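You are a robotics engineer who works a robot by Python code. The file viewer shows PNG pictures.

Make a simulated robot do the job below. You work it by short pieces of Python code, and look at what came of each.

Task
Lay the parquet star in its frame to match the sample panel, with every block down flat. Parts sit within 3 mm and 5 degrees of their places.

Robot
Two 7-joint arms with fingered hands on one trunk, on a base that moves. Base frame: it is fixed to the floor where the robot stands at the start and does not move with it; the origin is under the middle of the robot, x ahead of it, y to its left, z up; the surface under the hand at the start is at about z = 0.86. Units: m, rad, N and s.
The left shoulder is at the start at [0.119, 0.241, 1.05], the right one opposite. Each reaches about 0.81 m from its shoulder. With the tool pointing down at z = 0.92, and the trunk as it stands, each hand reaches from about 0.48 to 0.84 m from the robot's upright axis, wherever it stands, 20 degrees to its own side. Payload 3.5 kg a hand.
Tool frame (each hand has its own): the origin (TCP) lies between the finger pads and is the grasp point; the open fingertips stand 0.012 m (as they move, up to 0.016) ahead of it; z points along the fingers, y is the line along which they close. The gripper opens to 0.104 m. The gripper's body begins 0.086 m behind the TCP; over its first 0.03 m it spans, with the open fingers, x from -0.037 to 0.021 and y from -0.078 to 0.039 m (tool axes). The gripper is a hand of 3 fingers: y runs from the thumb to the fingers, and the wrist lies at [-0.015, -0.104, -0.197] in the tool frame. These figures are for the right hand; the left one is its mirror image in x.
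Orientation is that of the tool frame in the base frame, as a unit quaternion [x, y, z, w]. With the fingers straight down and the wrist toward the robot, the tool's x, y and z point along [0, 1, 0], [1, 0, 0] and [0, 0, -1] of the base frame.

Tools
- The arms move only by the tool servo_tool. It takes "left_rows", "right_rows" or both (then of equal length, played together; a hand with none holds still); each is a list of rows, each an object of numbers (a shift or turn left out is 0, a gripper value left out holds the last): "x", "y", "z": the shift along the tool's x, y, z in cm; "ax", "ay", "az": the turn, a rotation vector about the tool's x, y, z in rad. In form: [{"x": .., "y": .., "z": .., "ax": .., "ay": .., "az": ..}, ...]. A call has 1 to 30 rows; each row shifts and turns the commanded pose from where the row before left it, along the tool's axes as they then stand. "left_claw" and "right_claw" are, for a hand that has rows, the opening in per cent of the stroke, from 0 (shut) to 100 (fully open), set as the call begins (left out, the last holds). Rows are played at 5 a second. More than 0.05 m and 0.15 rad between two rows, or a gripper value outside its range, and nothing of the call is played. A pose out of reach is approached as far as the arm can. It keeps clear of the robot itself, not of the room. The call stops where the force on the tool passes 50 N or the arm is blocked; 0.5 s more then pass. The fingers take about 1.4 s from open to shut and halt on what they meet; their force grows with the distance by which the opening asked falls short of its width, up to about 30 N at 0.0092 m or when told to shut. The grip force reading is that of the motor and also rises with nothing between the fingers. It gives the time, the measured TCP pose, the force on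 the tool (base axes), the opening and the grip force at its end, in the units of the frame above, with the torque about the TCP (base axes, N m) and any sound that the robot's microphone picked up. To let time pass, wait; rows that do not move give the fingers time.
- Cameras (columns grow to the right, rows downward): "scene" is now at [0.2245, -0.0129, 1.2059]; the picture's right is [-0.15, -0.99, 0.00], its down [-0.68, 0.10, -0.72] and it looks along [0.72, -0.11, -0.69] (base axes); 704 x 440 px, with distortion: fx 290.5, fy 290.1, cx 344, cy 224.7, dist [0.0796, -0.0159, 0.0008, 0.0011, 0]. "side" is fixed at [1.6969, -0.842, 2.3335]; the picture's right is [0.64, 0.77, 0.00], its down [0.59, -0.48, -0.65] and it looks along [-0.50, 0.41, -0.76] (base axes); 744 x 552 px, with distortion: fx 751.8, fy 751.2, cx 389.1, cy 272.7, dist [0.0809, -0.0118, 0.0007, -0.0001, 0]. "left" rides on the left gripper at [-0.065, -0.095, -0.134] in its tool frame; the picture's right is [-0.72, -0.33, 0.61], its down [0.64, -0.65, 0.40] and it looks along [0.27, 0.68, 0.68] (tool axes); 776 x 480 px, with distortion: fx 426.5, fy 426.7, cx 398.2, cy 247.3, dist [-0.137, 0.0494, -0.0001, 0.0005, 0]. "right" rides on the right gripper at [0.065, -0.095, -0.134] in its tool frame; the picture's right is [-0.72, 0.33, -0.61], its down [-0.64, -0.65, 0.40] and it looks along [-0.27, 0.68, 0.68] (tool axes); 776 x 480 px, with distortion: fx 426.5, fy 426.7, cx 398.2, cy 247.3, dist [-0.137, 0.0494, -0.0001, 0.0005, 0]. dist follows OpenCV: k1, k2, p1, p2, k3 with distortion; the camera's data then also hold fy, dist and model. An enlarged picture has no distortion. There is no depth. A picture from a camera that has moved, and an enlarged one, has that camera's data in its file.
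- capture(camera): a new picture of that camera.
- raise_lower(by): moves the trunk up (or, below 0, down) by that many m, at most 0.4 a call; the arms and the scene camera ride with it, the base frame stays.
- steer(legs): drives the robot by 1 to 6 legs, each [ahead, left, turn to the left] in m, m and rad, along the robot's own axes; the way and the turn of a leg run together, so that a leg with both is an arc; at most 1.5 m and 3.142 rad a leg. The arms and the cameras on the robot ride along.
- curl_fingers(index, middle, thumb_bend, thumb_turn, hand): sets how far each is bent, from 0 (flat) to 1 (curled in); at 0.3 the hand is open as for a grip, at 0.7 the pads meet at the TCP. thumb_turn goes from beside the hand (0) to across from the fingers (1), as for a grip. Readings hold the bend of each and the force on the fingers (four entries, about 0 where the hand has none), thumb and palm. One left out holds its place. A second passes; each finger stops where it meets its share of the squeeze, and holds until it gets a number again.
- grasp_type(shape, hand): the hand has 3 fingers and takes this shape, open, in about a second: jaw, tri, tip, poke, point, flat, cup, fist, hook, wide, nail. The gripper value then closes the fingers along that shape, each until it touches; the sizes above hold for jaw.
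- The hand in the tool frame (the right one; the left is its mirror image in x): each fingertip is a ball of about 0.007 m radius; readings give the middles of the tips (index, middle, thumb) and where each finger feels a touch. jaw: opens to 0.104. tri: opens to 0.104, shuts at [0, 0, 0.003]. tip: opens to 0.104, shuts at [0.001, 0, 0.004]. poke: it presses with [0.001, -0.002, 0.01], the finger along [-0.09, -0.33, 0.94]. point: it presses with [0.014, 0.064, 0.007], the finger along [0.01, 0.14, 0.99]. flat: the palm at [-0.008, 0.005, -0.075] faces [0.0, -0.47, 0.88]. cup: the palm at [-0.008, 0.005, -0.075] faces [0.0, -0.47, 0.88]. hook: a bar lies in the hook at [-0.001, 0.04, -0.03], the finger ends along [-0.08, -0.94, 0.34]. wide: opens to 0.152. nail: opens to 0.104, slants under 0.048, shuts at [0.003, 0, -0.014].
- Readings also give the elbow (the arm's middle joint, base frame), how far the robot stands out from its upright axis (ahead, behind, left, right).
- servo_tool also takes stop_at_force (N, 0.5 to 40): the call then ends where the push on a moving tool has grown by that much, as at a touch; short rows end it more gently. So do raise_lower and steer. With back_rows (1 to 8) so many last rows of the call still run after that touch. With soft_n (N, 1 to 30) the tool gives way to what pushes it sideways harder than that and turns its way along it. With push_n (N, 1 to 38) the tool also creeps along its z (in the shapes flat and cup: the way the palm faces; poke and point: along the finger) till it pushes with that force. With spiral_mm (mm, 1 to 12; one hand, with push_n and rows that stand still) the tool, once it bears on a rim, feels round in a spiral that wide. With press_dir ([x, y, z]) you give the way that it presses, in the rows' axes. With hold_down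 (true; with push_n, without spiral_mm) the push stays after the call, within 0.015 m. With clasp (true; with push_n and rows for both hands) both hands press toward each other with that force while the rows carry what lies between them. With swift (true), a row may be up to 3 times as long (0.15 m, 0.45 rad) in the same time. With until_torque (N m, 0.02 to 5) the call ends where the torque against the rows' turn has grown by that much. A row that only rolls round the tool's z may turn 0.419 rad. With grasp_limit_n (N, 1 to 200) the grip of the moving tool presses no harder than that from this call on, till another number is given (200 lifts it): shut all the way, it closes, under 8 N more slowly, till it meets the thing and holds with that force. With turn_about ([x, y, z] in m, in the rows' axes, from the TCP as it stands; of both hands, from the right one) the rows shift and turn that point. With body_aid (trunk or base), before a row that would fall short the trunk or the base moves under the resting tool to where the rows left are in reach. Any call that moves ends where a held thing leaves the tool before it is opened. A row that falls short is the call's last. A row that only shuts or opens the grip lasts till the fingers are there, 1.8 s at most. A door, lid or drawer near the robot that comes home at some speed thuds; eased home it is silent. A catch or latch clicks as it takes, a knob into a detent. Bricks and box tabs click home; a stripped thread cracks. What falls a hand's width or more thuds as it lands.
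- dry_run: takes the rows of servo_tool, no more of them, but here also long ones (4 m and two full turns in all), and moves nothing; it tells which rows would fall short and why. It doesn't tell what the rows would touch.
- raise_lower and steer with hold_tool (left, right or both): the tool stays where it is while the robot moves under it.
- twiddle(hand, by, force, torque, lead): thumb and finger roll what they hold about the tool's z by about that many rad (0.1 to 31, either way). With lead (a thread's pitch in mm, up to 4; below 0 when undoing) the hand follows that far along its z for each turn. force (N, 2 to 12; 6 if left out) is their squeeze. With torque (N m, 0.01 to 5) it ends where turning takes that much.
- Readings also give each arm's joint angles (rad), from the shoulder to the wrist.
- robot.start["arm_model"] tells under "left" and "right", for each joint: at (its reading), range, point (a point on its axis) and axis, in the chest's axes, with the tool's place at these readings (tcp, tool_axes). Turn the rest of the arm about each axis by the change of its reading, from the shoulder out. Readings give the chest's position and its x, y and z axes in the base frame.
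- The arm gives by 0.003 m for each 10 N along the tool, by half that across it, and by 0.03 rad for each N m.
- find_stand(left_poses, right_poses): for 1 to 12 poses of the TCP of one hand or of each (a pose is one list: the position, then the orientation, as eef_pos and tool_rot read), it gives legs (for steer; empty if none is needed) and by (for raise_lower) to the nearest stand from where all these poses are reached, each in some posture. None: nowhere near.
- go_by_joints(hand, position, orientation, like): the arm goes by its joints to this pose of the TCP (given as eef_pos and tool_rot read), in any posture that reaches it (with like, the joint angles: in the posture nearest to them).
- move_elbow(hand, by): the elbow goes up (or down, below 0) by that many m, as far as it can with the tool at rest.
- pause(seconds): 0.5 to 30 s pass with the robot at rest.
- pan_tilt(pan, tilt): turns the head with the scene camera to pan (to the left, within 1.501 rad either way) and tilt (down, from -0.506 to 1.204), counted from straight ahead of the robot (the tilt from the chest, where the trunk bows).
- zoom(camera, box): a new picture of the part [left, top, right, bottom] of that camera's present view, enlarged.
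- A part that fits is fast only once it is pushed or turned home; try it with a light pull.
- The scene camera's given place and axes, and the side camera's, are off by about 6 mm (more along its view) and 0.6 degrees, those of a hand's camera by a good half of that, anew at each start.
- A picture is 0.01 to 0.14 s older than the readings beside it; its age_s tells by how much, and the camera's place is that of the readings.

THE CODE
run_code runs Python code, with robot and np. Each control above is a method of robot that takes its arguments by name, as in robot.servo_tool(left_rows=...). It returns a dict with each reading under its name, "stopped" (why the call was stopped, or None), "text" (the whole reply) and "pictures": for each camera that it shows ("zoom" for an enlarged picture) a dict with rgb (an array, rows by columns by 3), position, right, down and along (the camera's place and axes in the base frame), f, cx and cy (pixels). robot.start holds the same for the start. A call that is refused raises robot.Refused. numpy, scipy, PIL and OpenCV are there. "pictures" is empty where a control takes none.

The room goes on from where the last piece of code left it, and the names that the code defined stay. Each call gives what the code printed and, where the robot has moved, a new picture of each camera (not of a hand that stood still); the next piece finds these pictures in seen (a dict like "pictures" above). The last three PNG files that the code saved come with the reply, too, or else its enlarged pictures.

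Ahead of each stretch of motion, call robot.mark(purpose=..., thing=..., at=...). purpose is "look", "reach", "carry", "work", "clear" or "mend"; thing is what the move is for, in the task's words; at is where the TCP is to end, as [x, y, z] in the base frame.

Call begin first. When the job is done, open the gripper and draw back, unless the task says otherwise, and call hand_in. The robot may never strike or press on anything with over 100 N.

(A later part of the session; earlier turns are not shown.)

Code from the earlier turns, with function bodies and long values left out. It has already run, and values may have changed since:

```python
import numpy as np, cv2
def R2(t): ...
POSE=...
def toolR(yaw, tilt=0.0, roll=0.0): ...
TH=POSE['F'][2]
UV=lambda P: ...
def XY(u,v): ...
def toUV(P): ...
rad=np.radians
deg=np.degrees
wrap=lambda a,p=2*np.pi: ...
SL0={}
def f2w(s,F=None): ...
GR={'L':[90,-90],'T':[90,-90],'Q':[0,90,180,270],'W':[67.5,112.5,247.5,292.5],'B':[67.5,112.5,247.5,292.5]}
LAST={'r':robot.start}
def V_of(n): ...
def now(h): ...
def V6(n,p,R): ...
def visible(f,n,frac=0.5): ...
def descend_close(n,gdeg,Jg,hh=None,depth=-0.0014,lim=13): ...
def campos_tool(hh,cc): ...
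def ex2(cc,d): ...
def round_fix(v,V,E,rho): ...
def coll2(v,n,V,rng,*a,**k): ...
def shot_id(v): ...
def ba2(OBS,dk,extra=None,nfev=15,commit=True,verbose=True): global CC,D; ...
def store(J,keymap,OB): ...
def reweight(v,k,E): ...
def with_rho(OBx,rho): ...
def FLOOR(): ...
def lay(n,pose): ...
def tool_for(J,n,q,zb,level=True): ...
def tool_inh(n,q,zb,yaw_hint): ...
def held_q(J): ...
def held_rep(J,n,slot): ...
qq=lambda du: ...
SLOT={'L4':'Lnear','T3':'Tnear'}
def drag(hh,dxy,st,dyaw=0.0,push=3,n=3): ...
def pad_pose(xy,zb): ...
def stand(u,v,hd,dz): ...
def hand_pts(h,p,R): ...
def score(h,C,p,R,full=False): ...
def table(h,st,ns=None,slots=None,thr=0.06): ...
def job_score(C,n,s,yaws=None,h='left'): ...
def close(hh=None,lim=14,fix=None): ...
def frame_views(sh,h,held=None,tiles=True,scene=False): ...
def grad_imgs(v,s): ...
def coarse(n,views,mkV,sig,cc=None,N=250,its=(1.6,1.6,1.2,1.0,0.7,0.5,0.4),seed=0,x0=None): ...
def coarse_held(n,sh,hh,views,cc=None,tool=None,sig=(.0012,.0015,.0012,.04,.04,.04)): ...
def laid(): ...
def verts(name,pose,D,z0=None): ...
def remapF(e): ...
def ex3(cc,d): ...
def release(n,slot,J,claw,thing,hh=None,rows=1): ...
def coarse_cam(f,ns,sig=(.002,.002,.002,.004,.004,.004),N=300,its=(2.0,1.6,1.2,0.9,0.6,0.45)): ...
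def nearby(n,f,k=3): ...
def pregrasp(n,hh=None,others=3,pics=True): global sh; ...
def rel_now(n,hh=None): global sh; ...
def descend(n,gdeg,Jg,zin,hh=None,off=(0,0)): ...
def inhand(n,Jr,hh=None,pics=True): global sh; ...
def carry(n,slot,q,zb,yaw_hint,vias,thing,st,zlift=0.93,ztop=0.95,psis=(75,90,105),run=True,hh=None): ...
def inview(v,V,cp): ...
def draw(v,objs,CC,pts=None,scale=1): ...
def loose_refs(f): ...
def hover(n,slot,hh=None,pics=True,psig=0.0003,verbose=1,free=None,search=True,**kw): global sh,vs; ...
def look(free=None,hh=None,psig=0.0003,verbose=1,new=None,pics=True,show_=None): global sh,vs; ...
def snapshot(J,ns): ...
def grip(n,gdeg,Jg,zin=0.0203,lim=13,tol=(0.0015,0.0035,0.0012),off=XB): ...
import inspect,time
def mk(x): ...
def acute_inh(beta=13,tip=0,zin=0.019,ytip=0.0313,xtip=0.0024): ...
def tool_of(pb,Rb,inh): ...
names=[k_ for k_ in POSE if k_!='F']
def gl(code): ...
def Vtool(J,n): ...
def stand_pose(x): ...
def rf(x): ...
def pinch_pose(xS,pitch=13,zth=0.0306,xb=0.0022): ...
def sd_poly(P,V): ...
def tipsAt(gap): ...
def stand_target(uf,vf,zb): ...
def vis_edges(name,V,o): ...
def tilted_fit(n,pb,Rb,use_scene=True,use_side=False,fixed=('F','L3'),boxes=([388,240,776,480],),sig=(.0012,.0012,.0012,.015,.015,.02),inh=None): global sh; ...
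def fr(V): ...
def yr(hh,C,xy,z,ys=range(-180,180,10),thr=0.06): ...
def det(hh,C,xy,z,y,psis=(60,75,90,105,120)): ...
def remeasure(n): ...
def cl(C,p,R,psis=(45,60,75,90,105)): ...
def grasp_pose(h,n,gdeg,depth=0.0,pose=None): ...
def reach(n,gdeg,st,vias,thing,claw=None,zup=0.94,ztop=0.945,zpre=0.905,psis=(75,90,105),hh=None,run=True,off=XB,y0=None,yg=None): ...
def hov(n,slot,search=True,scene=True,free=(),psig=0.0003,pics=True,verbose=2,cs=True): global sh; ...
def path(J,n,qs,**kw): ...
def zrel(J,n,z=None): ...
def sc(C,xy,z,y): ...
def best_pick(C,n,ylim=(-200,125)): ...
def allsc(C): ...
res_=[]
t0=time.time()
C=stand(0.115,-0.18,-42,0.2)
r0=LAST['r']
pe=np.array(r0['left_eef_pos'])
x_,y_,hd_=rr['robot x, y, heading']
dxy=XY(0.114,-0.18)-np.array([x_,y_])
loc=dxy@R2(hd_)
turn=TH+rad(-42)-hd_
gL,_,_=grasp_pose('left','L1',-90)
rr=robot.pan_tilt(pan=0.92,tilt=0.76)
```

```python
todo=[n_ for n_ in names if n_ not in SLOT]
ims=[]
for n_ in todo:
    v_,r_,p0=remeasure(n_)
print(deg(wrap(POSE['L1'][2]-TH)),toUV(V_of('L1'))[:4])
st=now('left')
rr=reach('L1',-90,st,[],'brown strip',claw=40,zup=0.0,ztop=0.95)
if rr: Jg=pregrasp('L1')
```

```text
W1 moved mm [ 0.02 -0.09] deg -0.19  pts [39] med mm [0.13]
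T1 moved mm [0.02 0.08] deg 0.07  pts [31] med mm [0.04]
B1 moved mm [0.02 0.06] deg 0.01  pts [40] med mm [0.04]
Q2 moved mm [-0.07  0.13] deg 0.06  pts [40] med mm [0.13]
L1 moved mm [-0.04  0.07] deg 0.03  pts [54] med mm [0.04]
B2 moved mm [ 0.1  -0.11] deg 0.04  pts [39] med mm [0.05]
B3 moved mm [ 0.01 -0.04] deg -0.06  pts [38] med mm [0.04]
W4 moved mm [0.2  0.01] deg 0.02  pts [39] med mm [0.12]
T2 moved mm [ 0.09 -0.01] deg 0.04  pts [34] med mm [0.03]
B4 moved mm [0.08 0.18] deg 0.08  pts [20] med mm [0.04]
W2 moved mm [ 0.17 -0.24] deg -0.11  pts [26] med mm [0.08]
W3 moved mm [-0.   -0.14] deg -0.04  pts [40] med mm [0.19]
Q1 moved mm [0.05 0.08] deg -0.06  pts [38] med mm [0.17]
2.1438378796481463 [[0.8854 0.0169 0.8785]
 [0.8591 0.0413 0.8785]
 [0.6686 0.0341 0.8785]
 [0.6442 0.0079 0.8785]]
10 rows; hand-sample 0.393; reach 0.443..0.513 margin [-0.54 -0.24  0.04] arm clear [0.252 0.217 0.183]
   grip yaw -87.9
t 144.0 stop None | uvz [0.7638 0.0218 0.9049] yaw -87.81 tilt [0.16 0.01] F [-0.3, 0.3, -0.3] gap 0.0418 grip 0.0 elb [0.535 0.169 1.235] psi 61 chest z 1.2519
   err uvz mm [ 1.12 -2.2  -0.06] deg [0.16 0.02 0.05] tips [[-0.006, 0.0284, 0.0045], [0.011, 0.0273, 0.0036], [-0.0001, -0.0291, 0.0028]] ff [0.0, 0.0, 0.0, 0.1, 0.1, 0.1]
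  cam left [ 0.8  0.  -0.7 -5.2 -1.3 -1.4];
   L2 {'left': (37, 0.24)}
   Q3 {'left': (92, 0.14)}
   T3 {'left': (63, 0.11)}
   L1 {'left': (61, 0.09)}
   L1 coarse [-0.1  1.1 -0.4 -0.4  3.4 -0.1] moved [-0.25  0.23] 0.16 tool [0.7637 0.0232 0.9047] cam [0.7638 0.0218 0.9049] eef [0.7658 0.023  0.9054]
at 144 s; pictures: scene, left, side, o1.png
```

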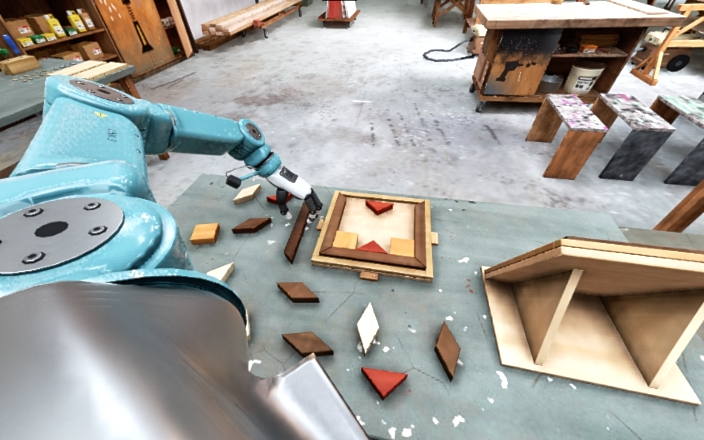

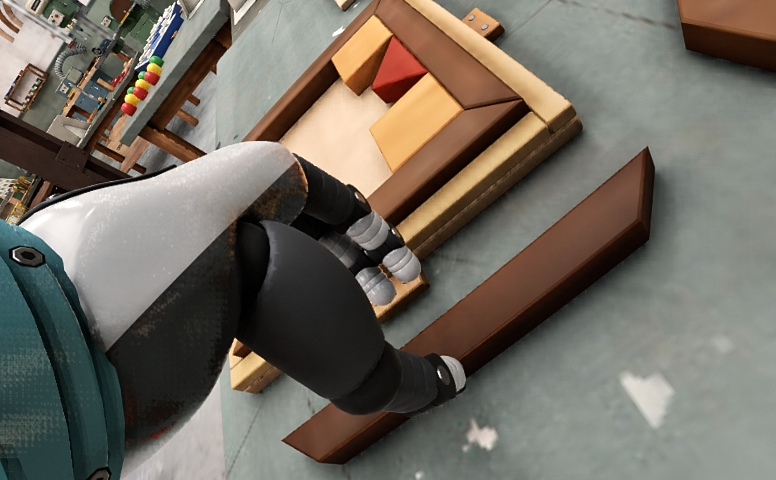

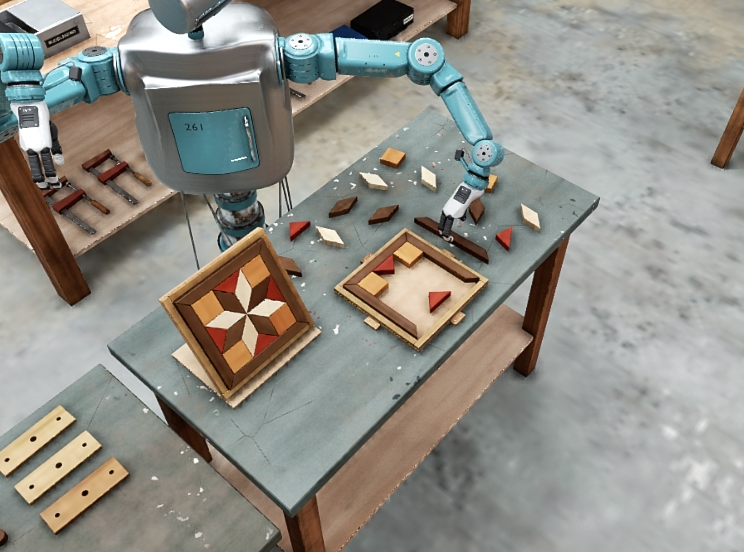

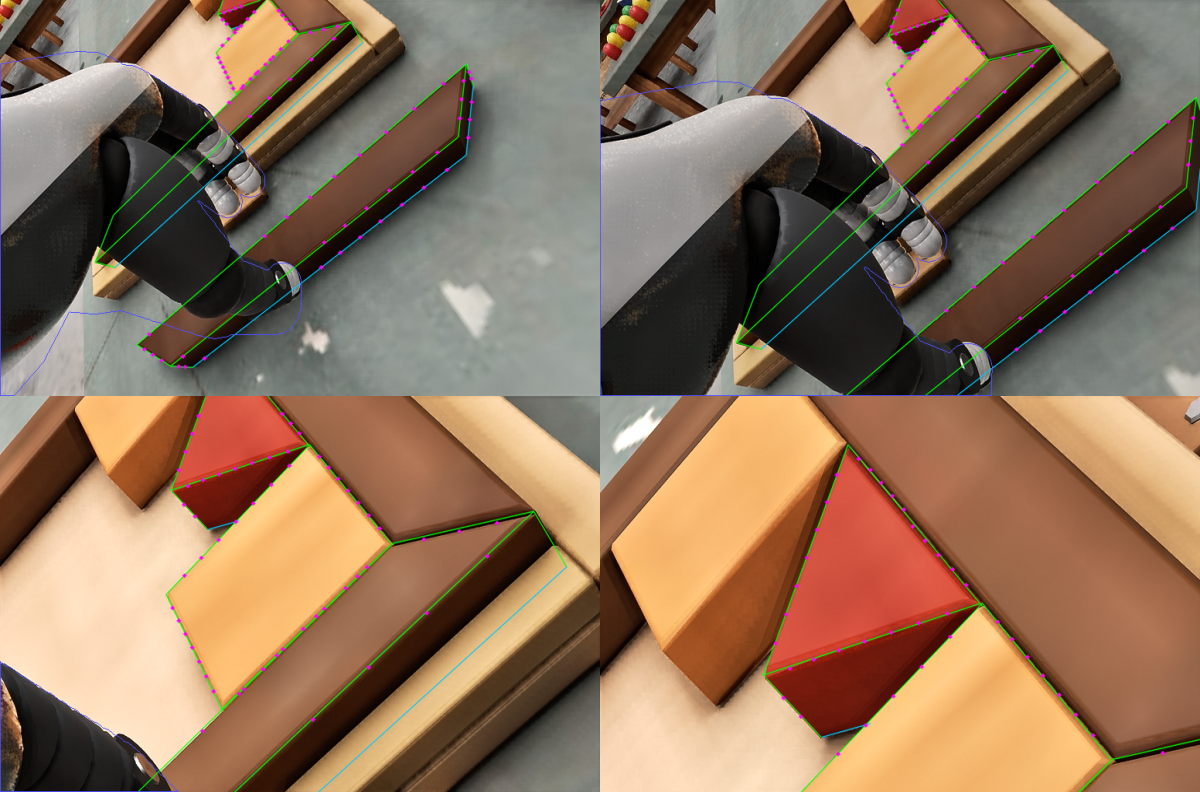

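```python
gp,Jr,Jg=grip('L1',-90,Jg,zin=0.0198,lim=16,tol=(0.0015,0.003,0.0013),off=(-0.0007,-0.0012))
```

```text
t 145.2 stop None | uvz [0.7609 0.0248 0.8817] yaw -87.75 tilt [-0.45  0.13] F [0.0, -0.9, -0.3] gap 0.0418 grip 0.0 elb [0.539 0.162 1.226] psi 57 chest z 1.2519
   err uvz mm [-1.5  -0.67  1.58] deg [-0.41 -0.22 -0.06] tips [[-0.006, 0.0284, 0.0045], [0.011, 0.0273, 0.0036], [-0.0001, -0.0291, 0.0028]] ff [0.1, 0.0, 0.1, 0.0, 0.0, 0.0]
   at grip: off in tool xyz mm [-0.45 -0.03 -1.29] yaw 0.14
  closed t 146.7 gap 0.0206 grip 16.3 ff [3.1, 2.6, 0.0, 0.0, 6.1, 0.0] F [-0.6, 0.4, 1.0] 
   tips [[-0.0063, 0.0161, 0.0038], [0.011, 0.0169, 0.0045], [0.0003, -0.0212, 0.0032]] touch [[-0.0067, 0.0107, 0.0035], [0.0111, 0.0108, 0.0037], [-0.001, -0.0148, 0.0034]]
   coarse [ 0.  -0.  -0.1] [ 0.8  0.1 -0.2] score 30.7
   in hand [ 2.2 -1.4 21. ] before 21.1 block z 1.2 tilt [ 0.5  -2.17]
at 147 s; pictures: scene, left, side, o2.png
```

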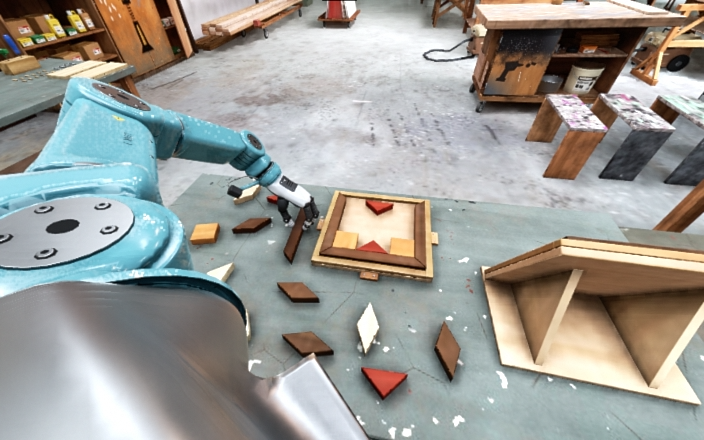

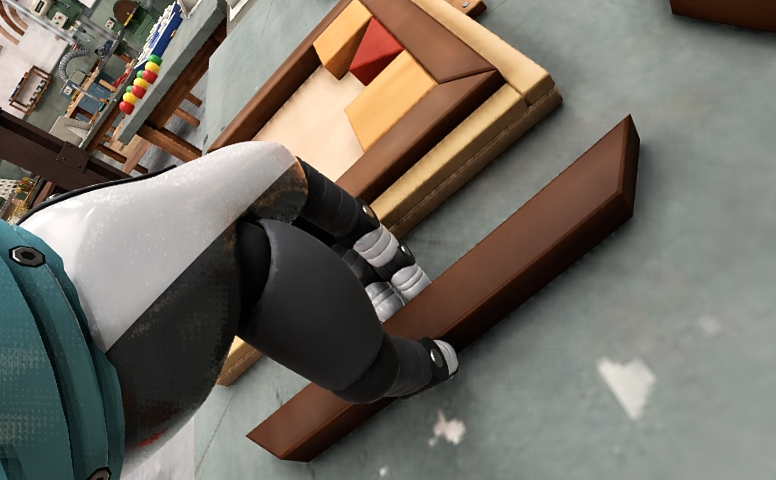

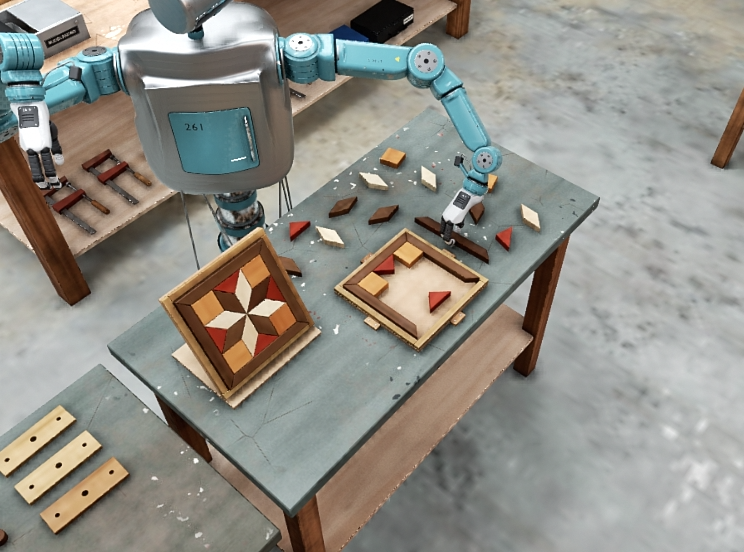

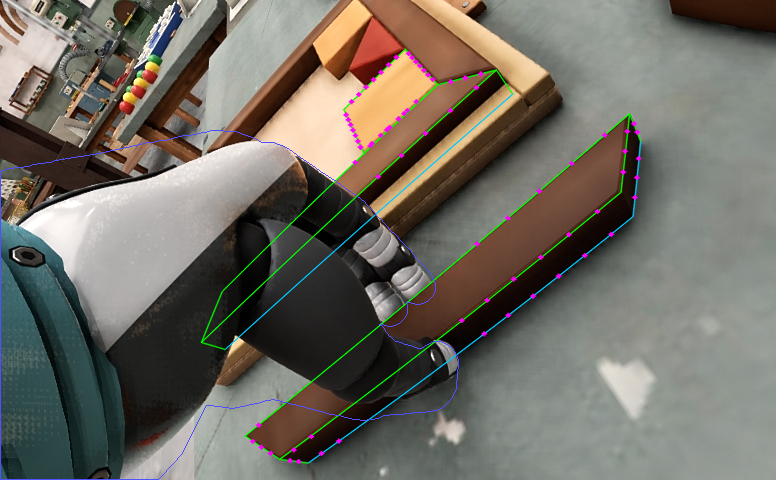

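```python
rr=carry('L1','Lfar',[0.1115,0.0,SL0['Lfar'][2]],0.027,0,[],'brown strip',Jg['tool'],zlift=0.955,ztop=0.95,psis=(55,70,90))
if rr: J=hov('L1','Lfar',verbose=1)
```

```text
17 rows; hand-sample 0.229; reach 0.466..0.517 margin [-0.52 -1.95  0.68] arm clear [0.261 0.253 0.209]
t 150.5 stop None | uvz [ 0.8973 -0.1801  0.9193] yaw -0.60 tilt [-1.58 -0.88] F [-0.4, 1.0, -0.5] gap 0.019 grip 16.0 elb [0.606 0.026 1.219] psi 72 chest z 1.2486
   err uvz mm [-3.15 -3.32 -1.02] deg [-1.    0.27 -0.73] tips [[-0.0063, 0.0161, 0.0038], [0.0097, 0.016, 0.0043], [-0.0002, -0.0188, 0.0033]] ff [8.6, 6.6, 0.1, 0.0, 15.1, 0.1]
   coarse [-0.4  0.5  0. ] [ 0.2 -0.3 -0.7] score 29.2
  cam left [ 1.1  0.  -0.5  4.2 -4.5 -1.3];  cam scene [-0.1 -0.5  0.5 -1.  -0.7 -0.6];  cam side [-0.1 -0.  -0.1 -0.1  0.  -0.1];
   F {'side': (176, 0.12), 'left': (3, 0.14), 'scene': (39, 0.16)}
   L1 {'side': (53, 0.09), 'left': (33, 0.11), 'scene': (48, 0.16)}
   in-hand change [0.3  0.16 0.17] [-0.68 -0.09  0.17]
   held vs slot: du,dv mm [ 0.45 -4.6 ] dyaw -0.22 bottom over floor mm [23.4 23.8 28.3 29. ] tilt [-0.39  1.35] inh [ 2.1 -0.8 21.2]
   tool uvz [ 0.8975 -0.1809  0.9196] yaw -0.59
   xc [ 0.3 -0.5  0.1  1.5  1.7  2.4] reading [ 0.8973 -0.1801  0.9193]
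at 151 s; pictures: scene, left, side, o1.png
```

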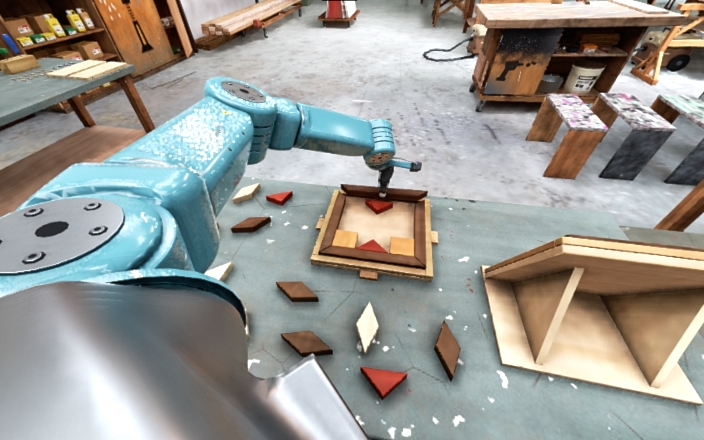

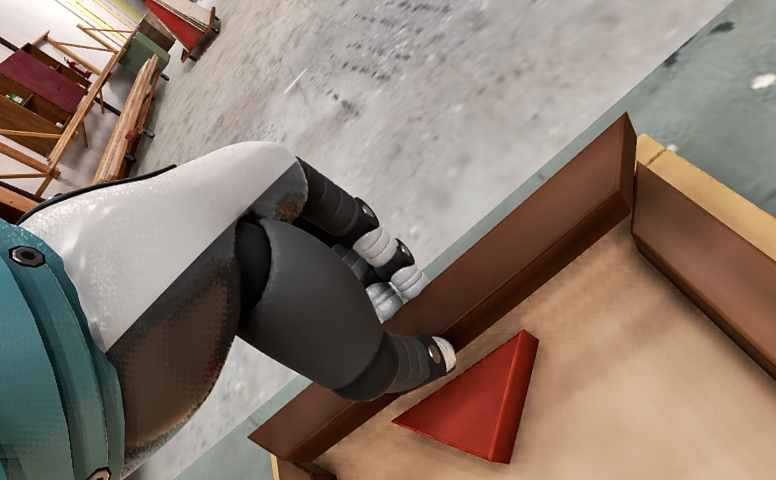

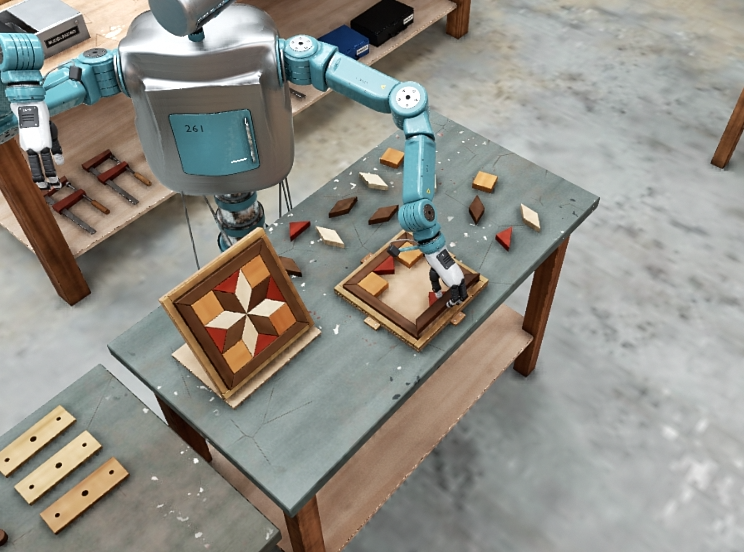

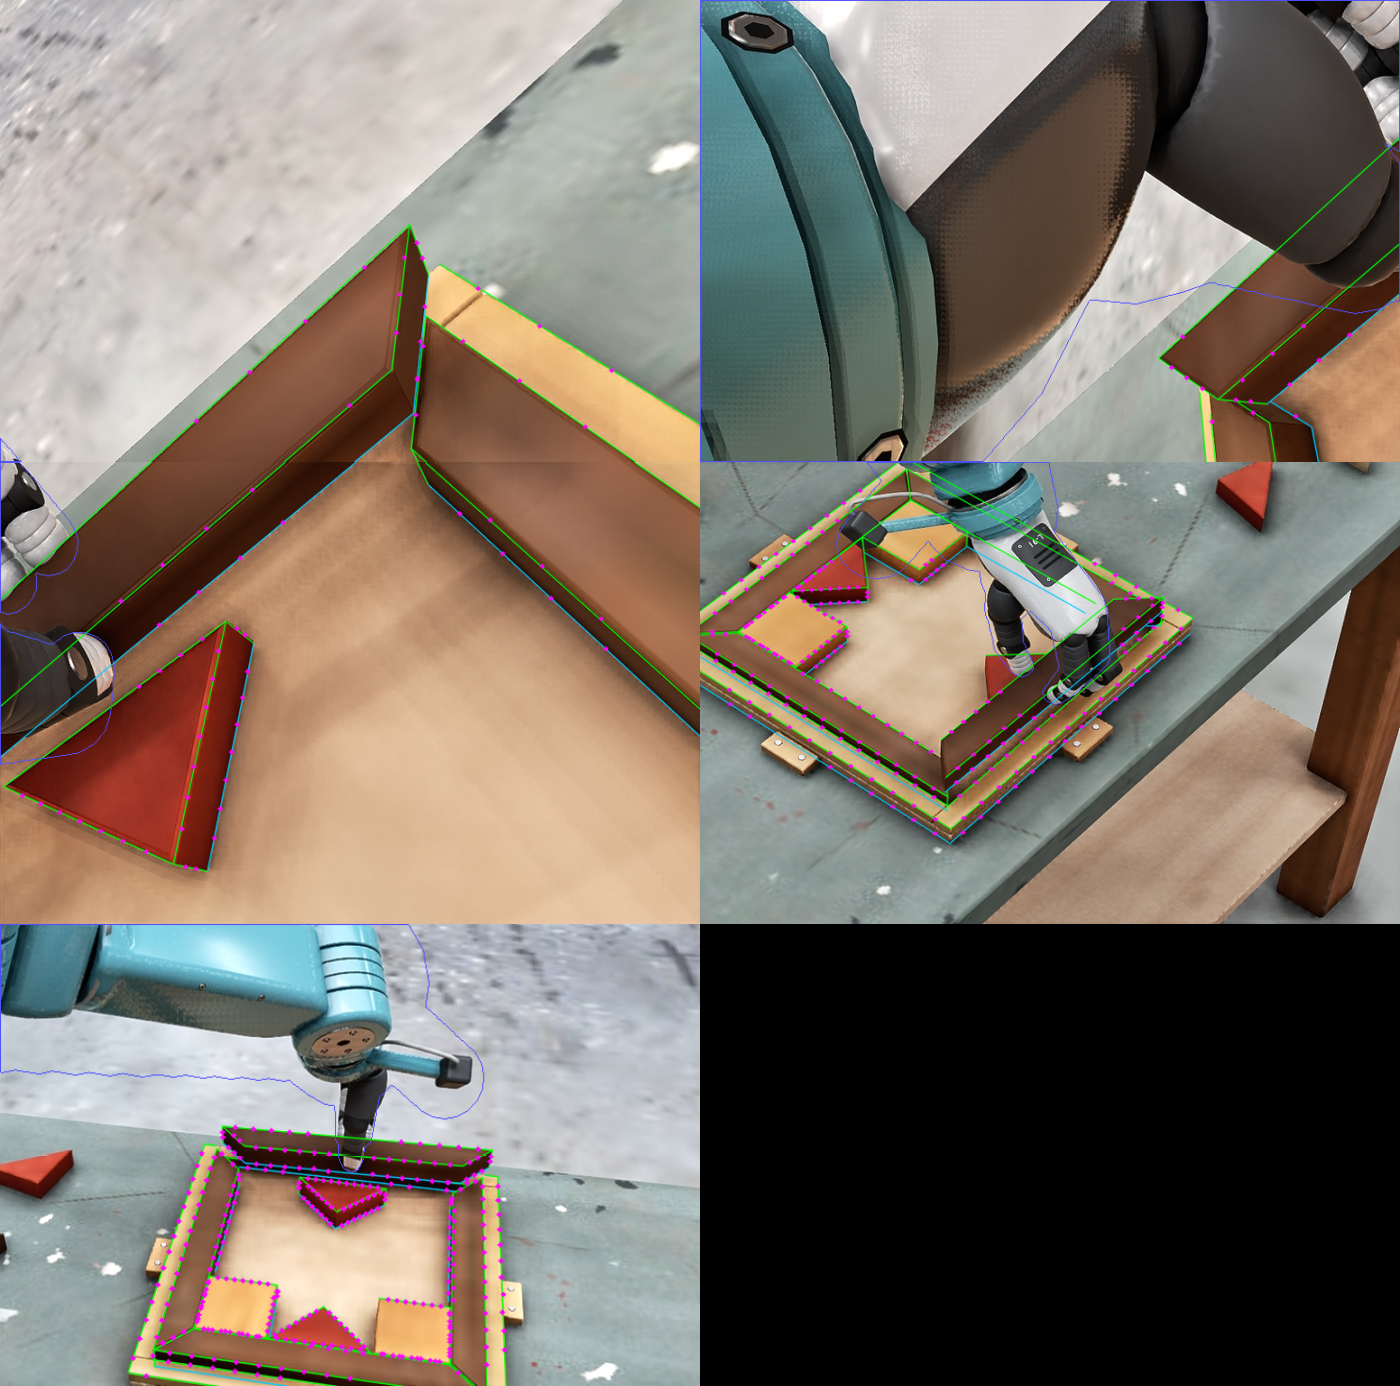

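```python
yL=SL0['Lfar'][2]
rr=path(J,'L1',[(0.1118,-0.0005,yL,0.0255),(0.1122,0.0003,yL,0.022),(0.1122,0.0003,yL,0.0175),(0.1118,0.0003,yL,0.015)],stop_at_force=3)
J=hov('L1','Lfar',search=False,verbose=1)
```

```text
t 151.7 stop None | uvz [ 0.9007 -0.1776  0.9089] yaw -0.50 tilt [-1.27  0.81] F [-0.4, 0.5, -0.6] gap 0.0188 grip 16.6 elb [0.61  0.014 1.213] psi 71 chest z 1.2486
   err uvz mm [ 0.33 -1.08  0.42] deg [ 0.26  0.3  -0.08] tips [[-0.0063, 0.0161, 0.0038], [0.0107, 0.0149, 0.0044], [-0.0019, -0.0194, 0.0025]] ff [8.7, 6.6, 0.0, 0.0, 15.3, 0.0]
  cam left [ 0.4  1.7 -0.2  2.6 -3.5 -3.6];  cam scene [-0.2  0.3  0.7 -0.  -0.5 -1.3];  cam side [-0.1  0.  -0.2 -0.1  0.   0.1];
   F {'side': (168, 0.13), 'left': (3, 0.13), 'scene': (35, 0.14)}
   L1 {'side': (47, 0.11), 'left': (34, 0.18), 'scene': (41, 0.08)}
   in-hand change [ 0.02 -0.02 -0.  ] [-0.44  0.04 -0.79]
   held vs slot: du,dv mm [2.74 0.16] dyaw 0.82 bottom over floor mm [15.8 15.5 14.6 14.7] tilt [-0.49 -0.26] inh [ 2.1 -0.8 21.1]
   tool uvz [ 0.8999 -0.1767  0.9086] yaw -0.38
   xc [-0.5  0.5  0.8 -4.3  1.3 -4.7] reading [ 0.9007 -0.1776  0.9089]
at 152 s; pictures: scene, left, side, o1.png
```

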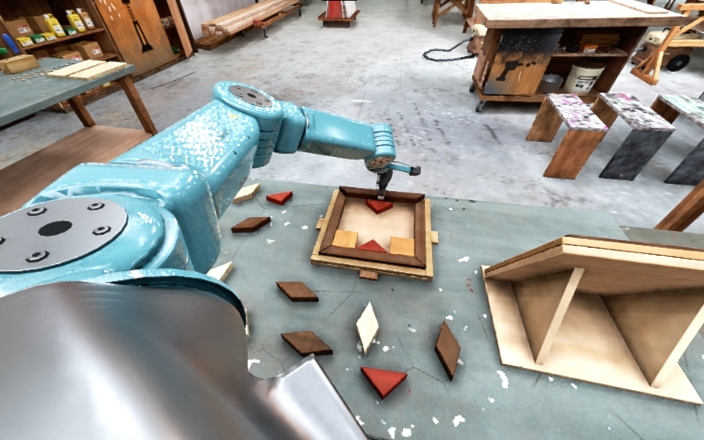

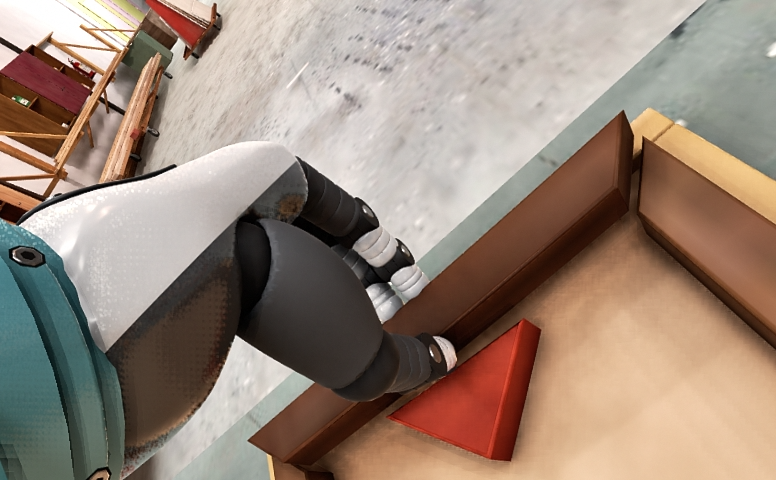

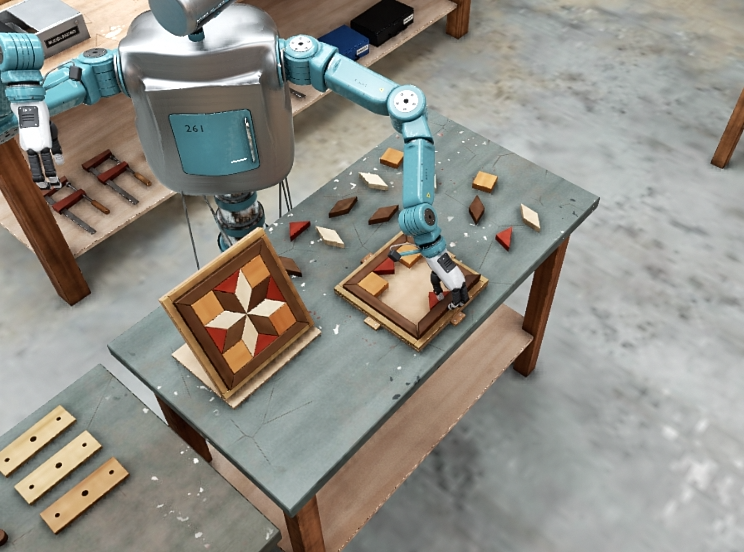

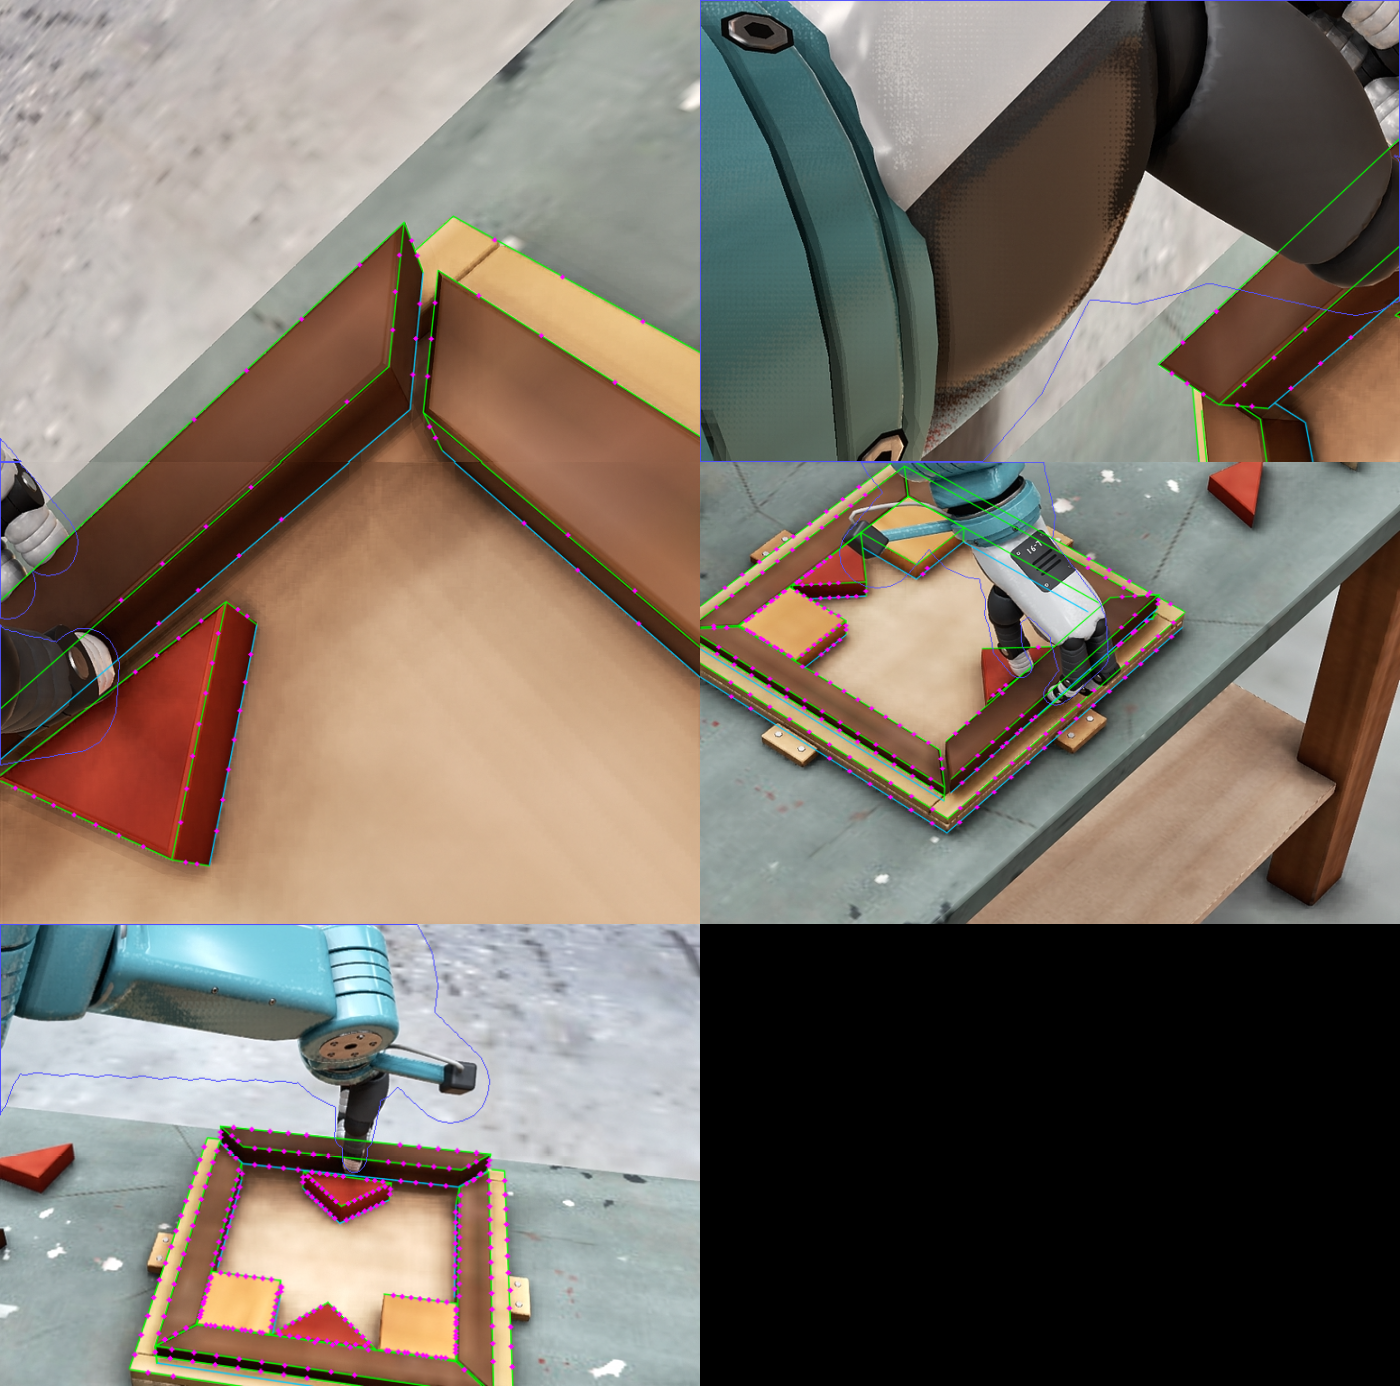

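```python
rr=path(J,'L1',[(0.1102,0.0003,yL,0.0132),(0.1088,0.0003,yL,0.012),(0.1081,0.0003,yL,0.0115)],stop_at_force=3)
J=hov('L1','Lfar',search=False,verbose=1); print(fr(V6('L1',J['pb'],J['Rb']))[4:].round(1))
```

```text
t 152.6 stop None | uvz [ 0.8967 -0.1756  0.9061] yaw -1.26 tilt [-1.09  0.33] F [-0.3, -0.6, -1.0] gap 0.0188 grip 16.4 elb [0.605 0.021 1.211] psi 71 chest z 1.2486
   err uvz mm [-0.15  0.92  1.16] deg [-0.15 -0.03 -0.06] tips [[-0.006, 0.0155, 0.0043], [0.0107, 0.0149, 0.0044], [-0.0019, -0.0194, 0.0025]] ff [8.5, 7.1, 0.0, 0.0, 15.3, 0.1]
  cam left [ 0.9  1.2  0.2  4.4 -5.3 -4.3];  cam scene [-0.   0.3  0.8 -0.  -0.8 -1.1];  cam side [-0.1 -0.  -0.1 -0.1  0.   0. ];
   F {'side': (176, 0.12), 'left': (3, 0.13), 'scene': (39, 0.14)}
   L1 {'side': (34, 0.13), 'left': (27, 0.18), 'scene': (36, 0.14)}
   in-hand change [-0.19 -0.01 -0.01] [-0.38  0.11 -0.04]
   held vs slot: du,dv mm [-0.47  1.23] dyaw 0.11 bottom over floor mm [12.1 11.8 12.2 12.6] tilt [-0.83  0.12] inh [ 1.9 -0.8 21.1]
   tool uvz [ 0.8967 -0.1753  0.9056] yaw -1.12
   xc [-0.  -0.2  0.9 -3.3  0.  -3. ] reading [ 0.8967 -0.1756  0.9061]
[[ 120.6  121.9   12.1]
 [  95.3   96.5   11.8]
 [  95.7  -94.1   12.2]
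 [ 121.  -119.4   12.6]]
at 153 s; pictures: scene, left, side, o1.png
```

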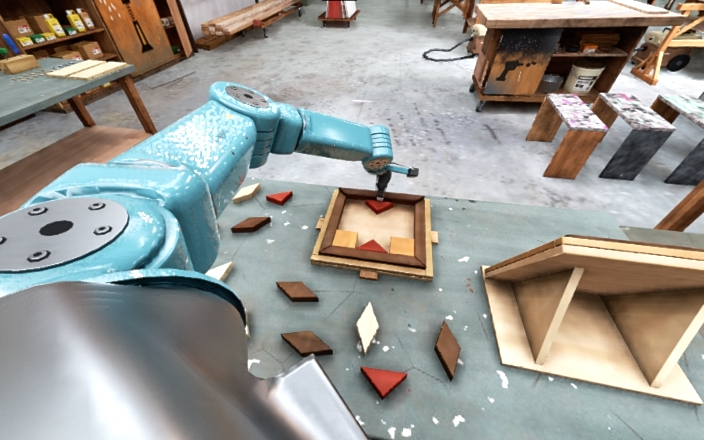

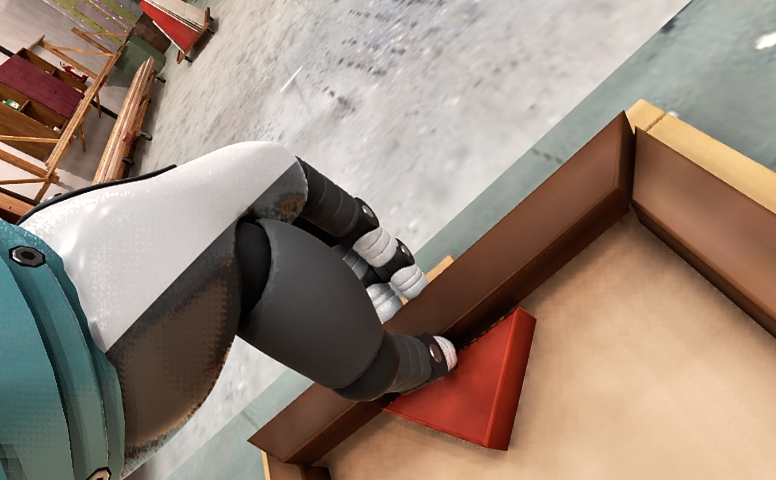

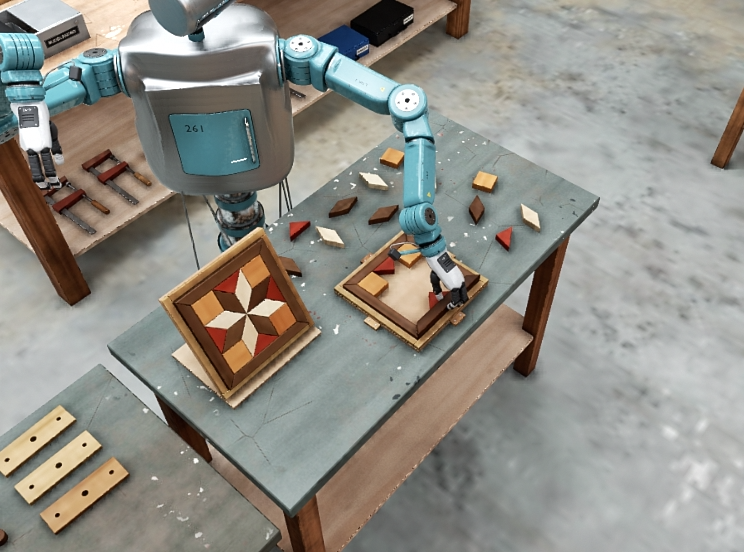

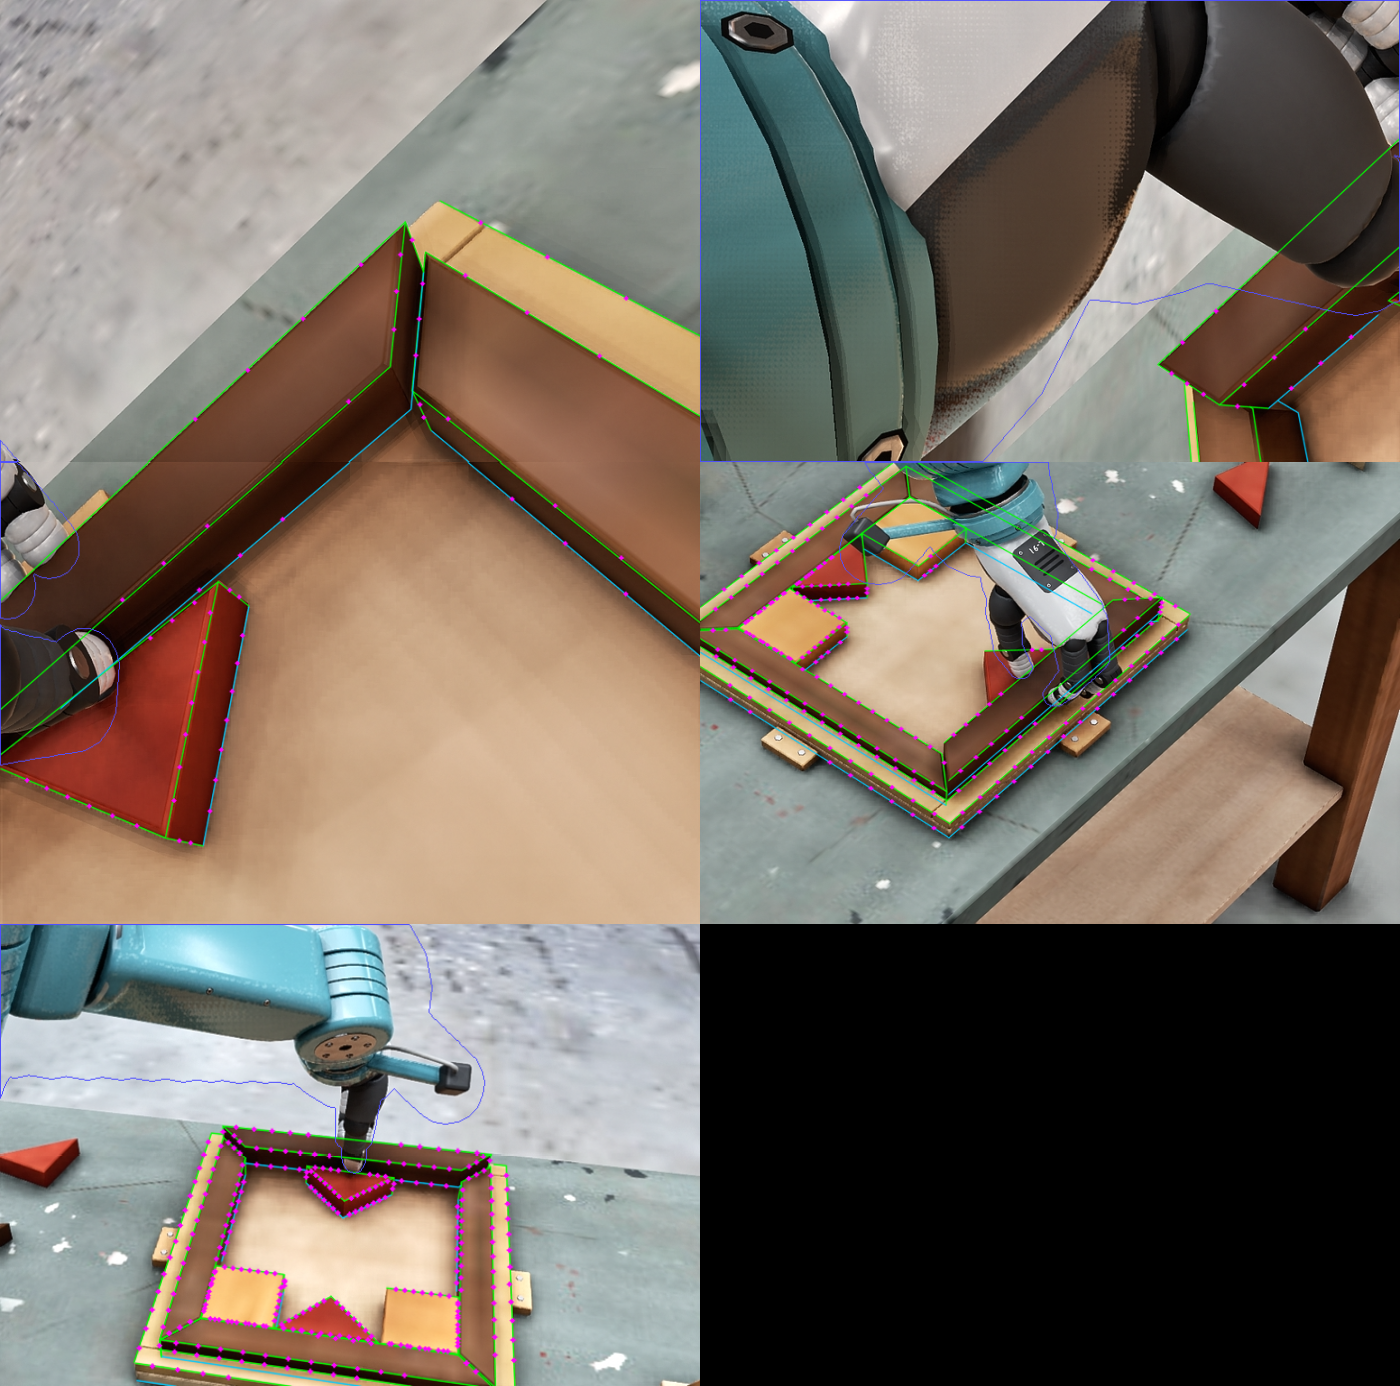

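```python
rr=path(J,'L1',[(0.1081,0.0002,yL,0.0108),(0.1081,0.0002,yL,0.009)],stop_at_force=2.2)
J=hov('L1','Lfar',search=False,verbose=0,pics=False); Vb=fr(V6('L1',J['pb'],J['Rb']))[4:]; print(Vb.round(1))
if np.abs(Vb[:,:2]).max()<121.7:
    rr=release('L1','Lfar',J,38,'brown strip'); Jl=look(new='L1')
```

```text
t 153.6 stop stopped in row 2 (left hand): the force on the tool changed by as much as was asked; the commanded pose now lies on the row's line, as far along as the tool got | uvz [ 0.8975 -0.1763  0.905 ] yaw -1.37 tilt [-0.31  0.47] F [0.1, -0.6, 0.3] gap 0.0188 grip 16.4 elb [0.61  0.018 1.212] psi 71 chest z 1.2486
   err uvz mm [0.51 0.08 2.53] deg [ 0.05  0.4  -0.13] tips [[-0.006, 0.0155, 0.0043], [0.0107, 0.0149, 0.0044], [-0.0019, -0.0194, 0.0025]] ff [8.6, 6.9, 0.1, 0.0, 16.0, 0.0]
   held vs slot: du,dv mm [-1.13  0.32] dyaw 0.19 bottom over floor mm [11.5 11.4 11.3 11.3] tilt [-0.15 -0.05] inh [ 1.9 -0.8 21.4]
   tool uvz [ 0.8963 -0.1763  0.905 ] yaw -1.34
   xc [-0.   0.4 -0.3 -2.9  1.2 -2.9] reading [ 0.8975 -0.1763  0.905 ]
[[ 119.7  121.    11.5]
 [  94.5   95.6   11.4]
 [  95.1  -95.1   11.3]
 [ 120.5 -120.3   11.3]]
  released t 155.3 None gap 0.0398 F [1.3, 0.8, 0.8] ff [0.0, 0.0, 0.1, 0.0, 0.5, 0.0]
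  cam left [-0.4 -0.8 -0.2  2.1 -0.8 -3.3];  cam side [-0.   0.  -0.1 -0.1  0.   0.1];
   F {'side': (88, 0.09), 'left': (12, 0.07)}
L4 Lnear du,dv [-0.28 -0.16] dyaw 0.06
T3 Tnear du,dv [0.05 1.41] dyaw 0.24
L2 Lleft du,dv [-0.74  0.05] dyaw 0.20
L3 Lright du,dv [-0.36 -0.17] dyaw 0.03
T4 Tfar du,dv [-3.62  1.59] dyaw -1.73
Q4 Q225 du,dv [-0.33 -0.09] dyaw 0.19
Q3 Q135 du,dv [-0.62  0.34] dyaw -0.02
L1 Lfar du,dv [-1.12  1.08] dyaw 0.08
at 155 s; pictures: scene, left, side, o1.png
```

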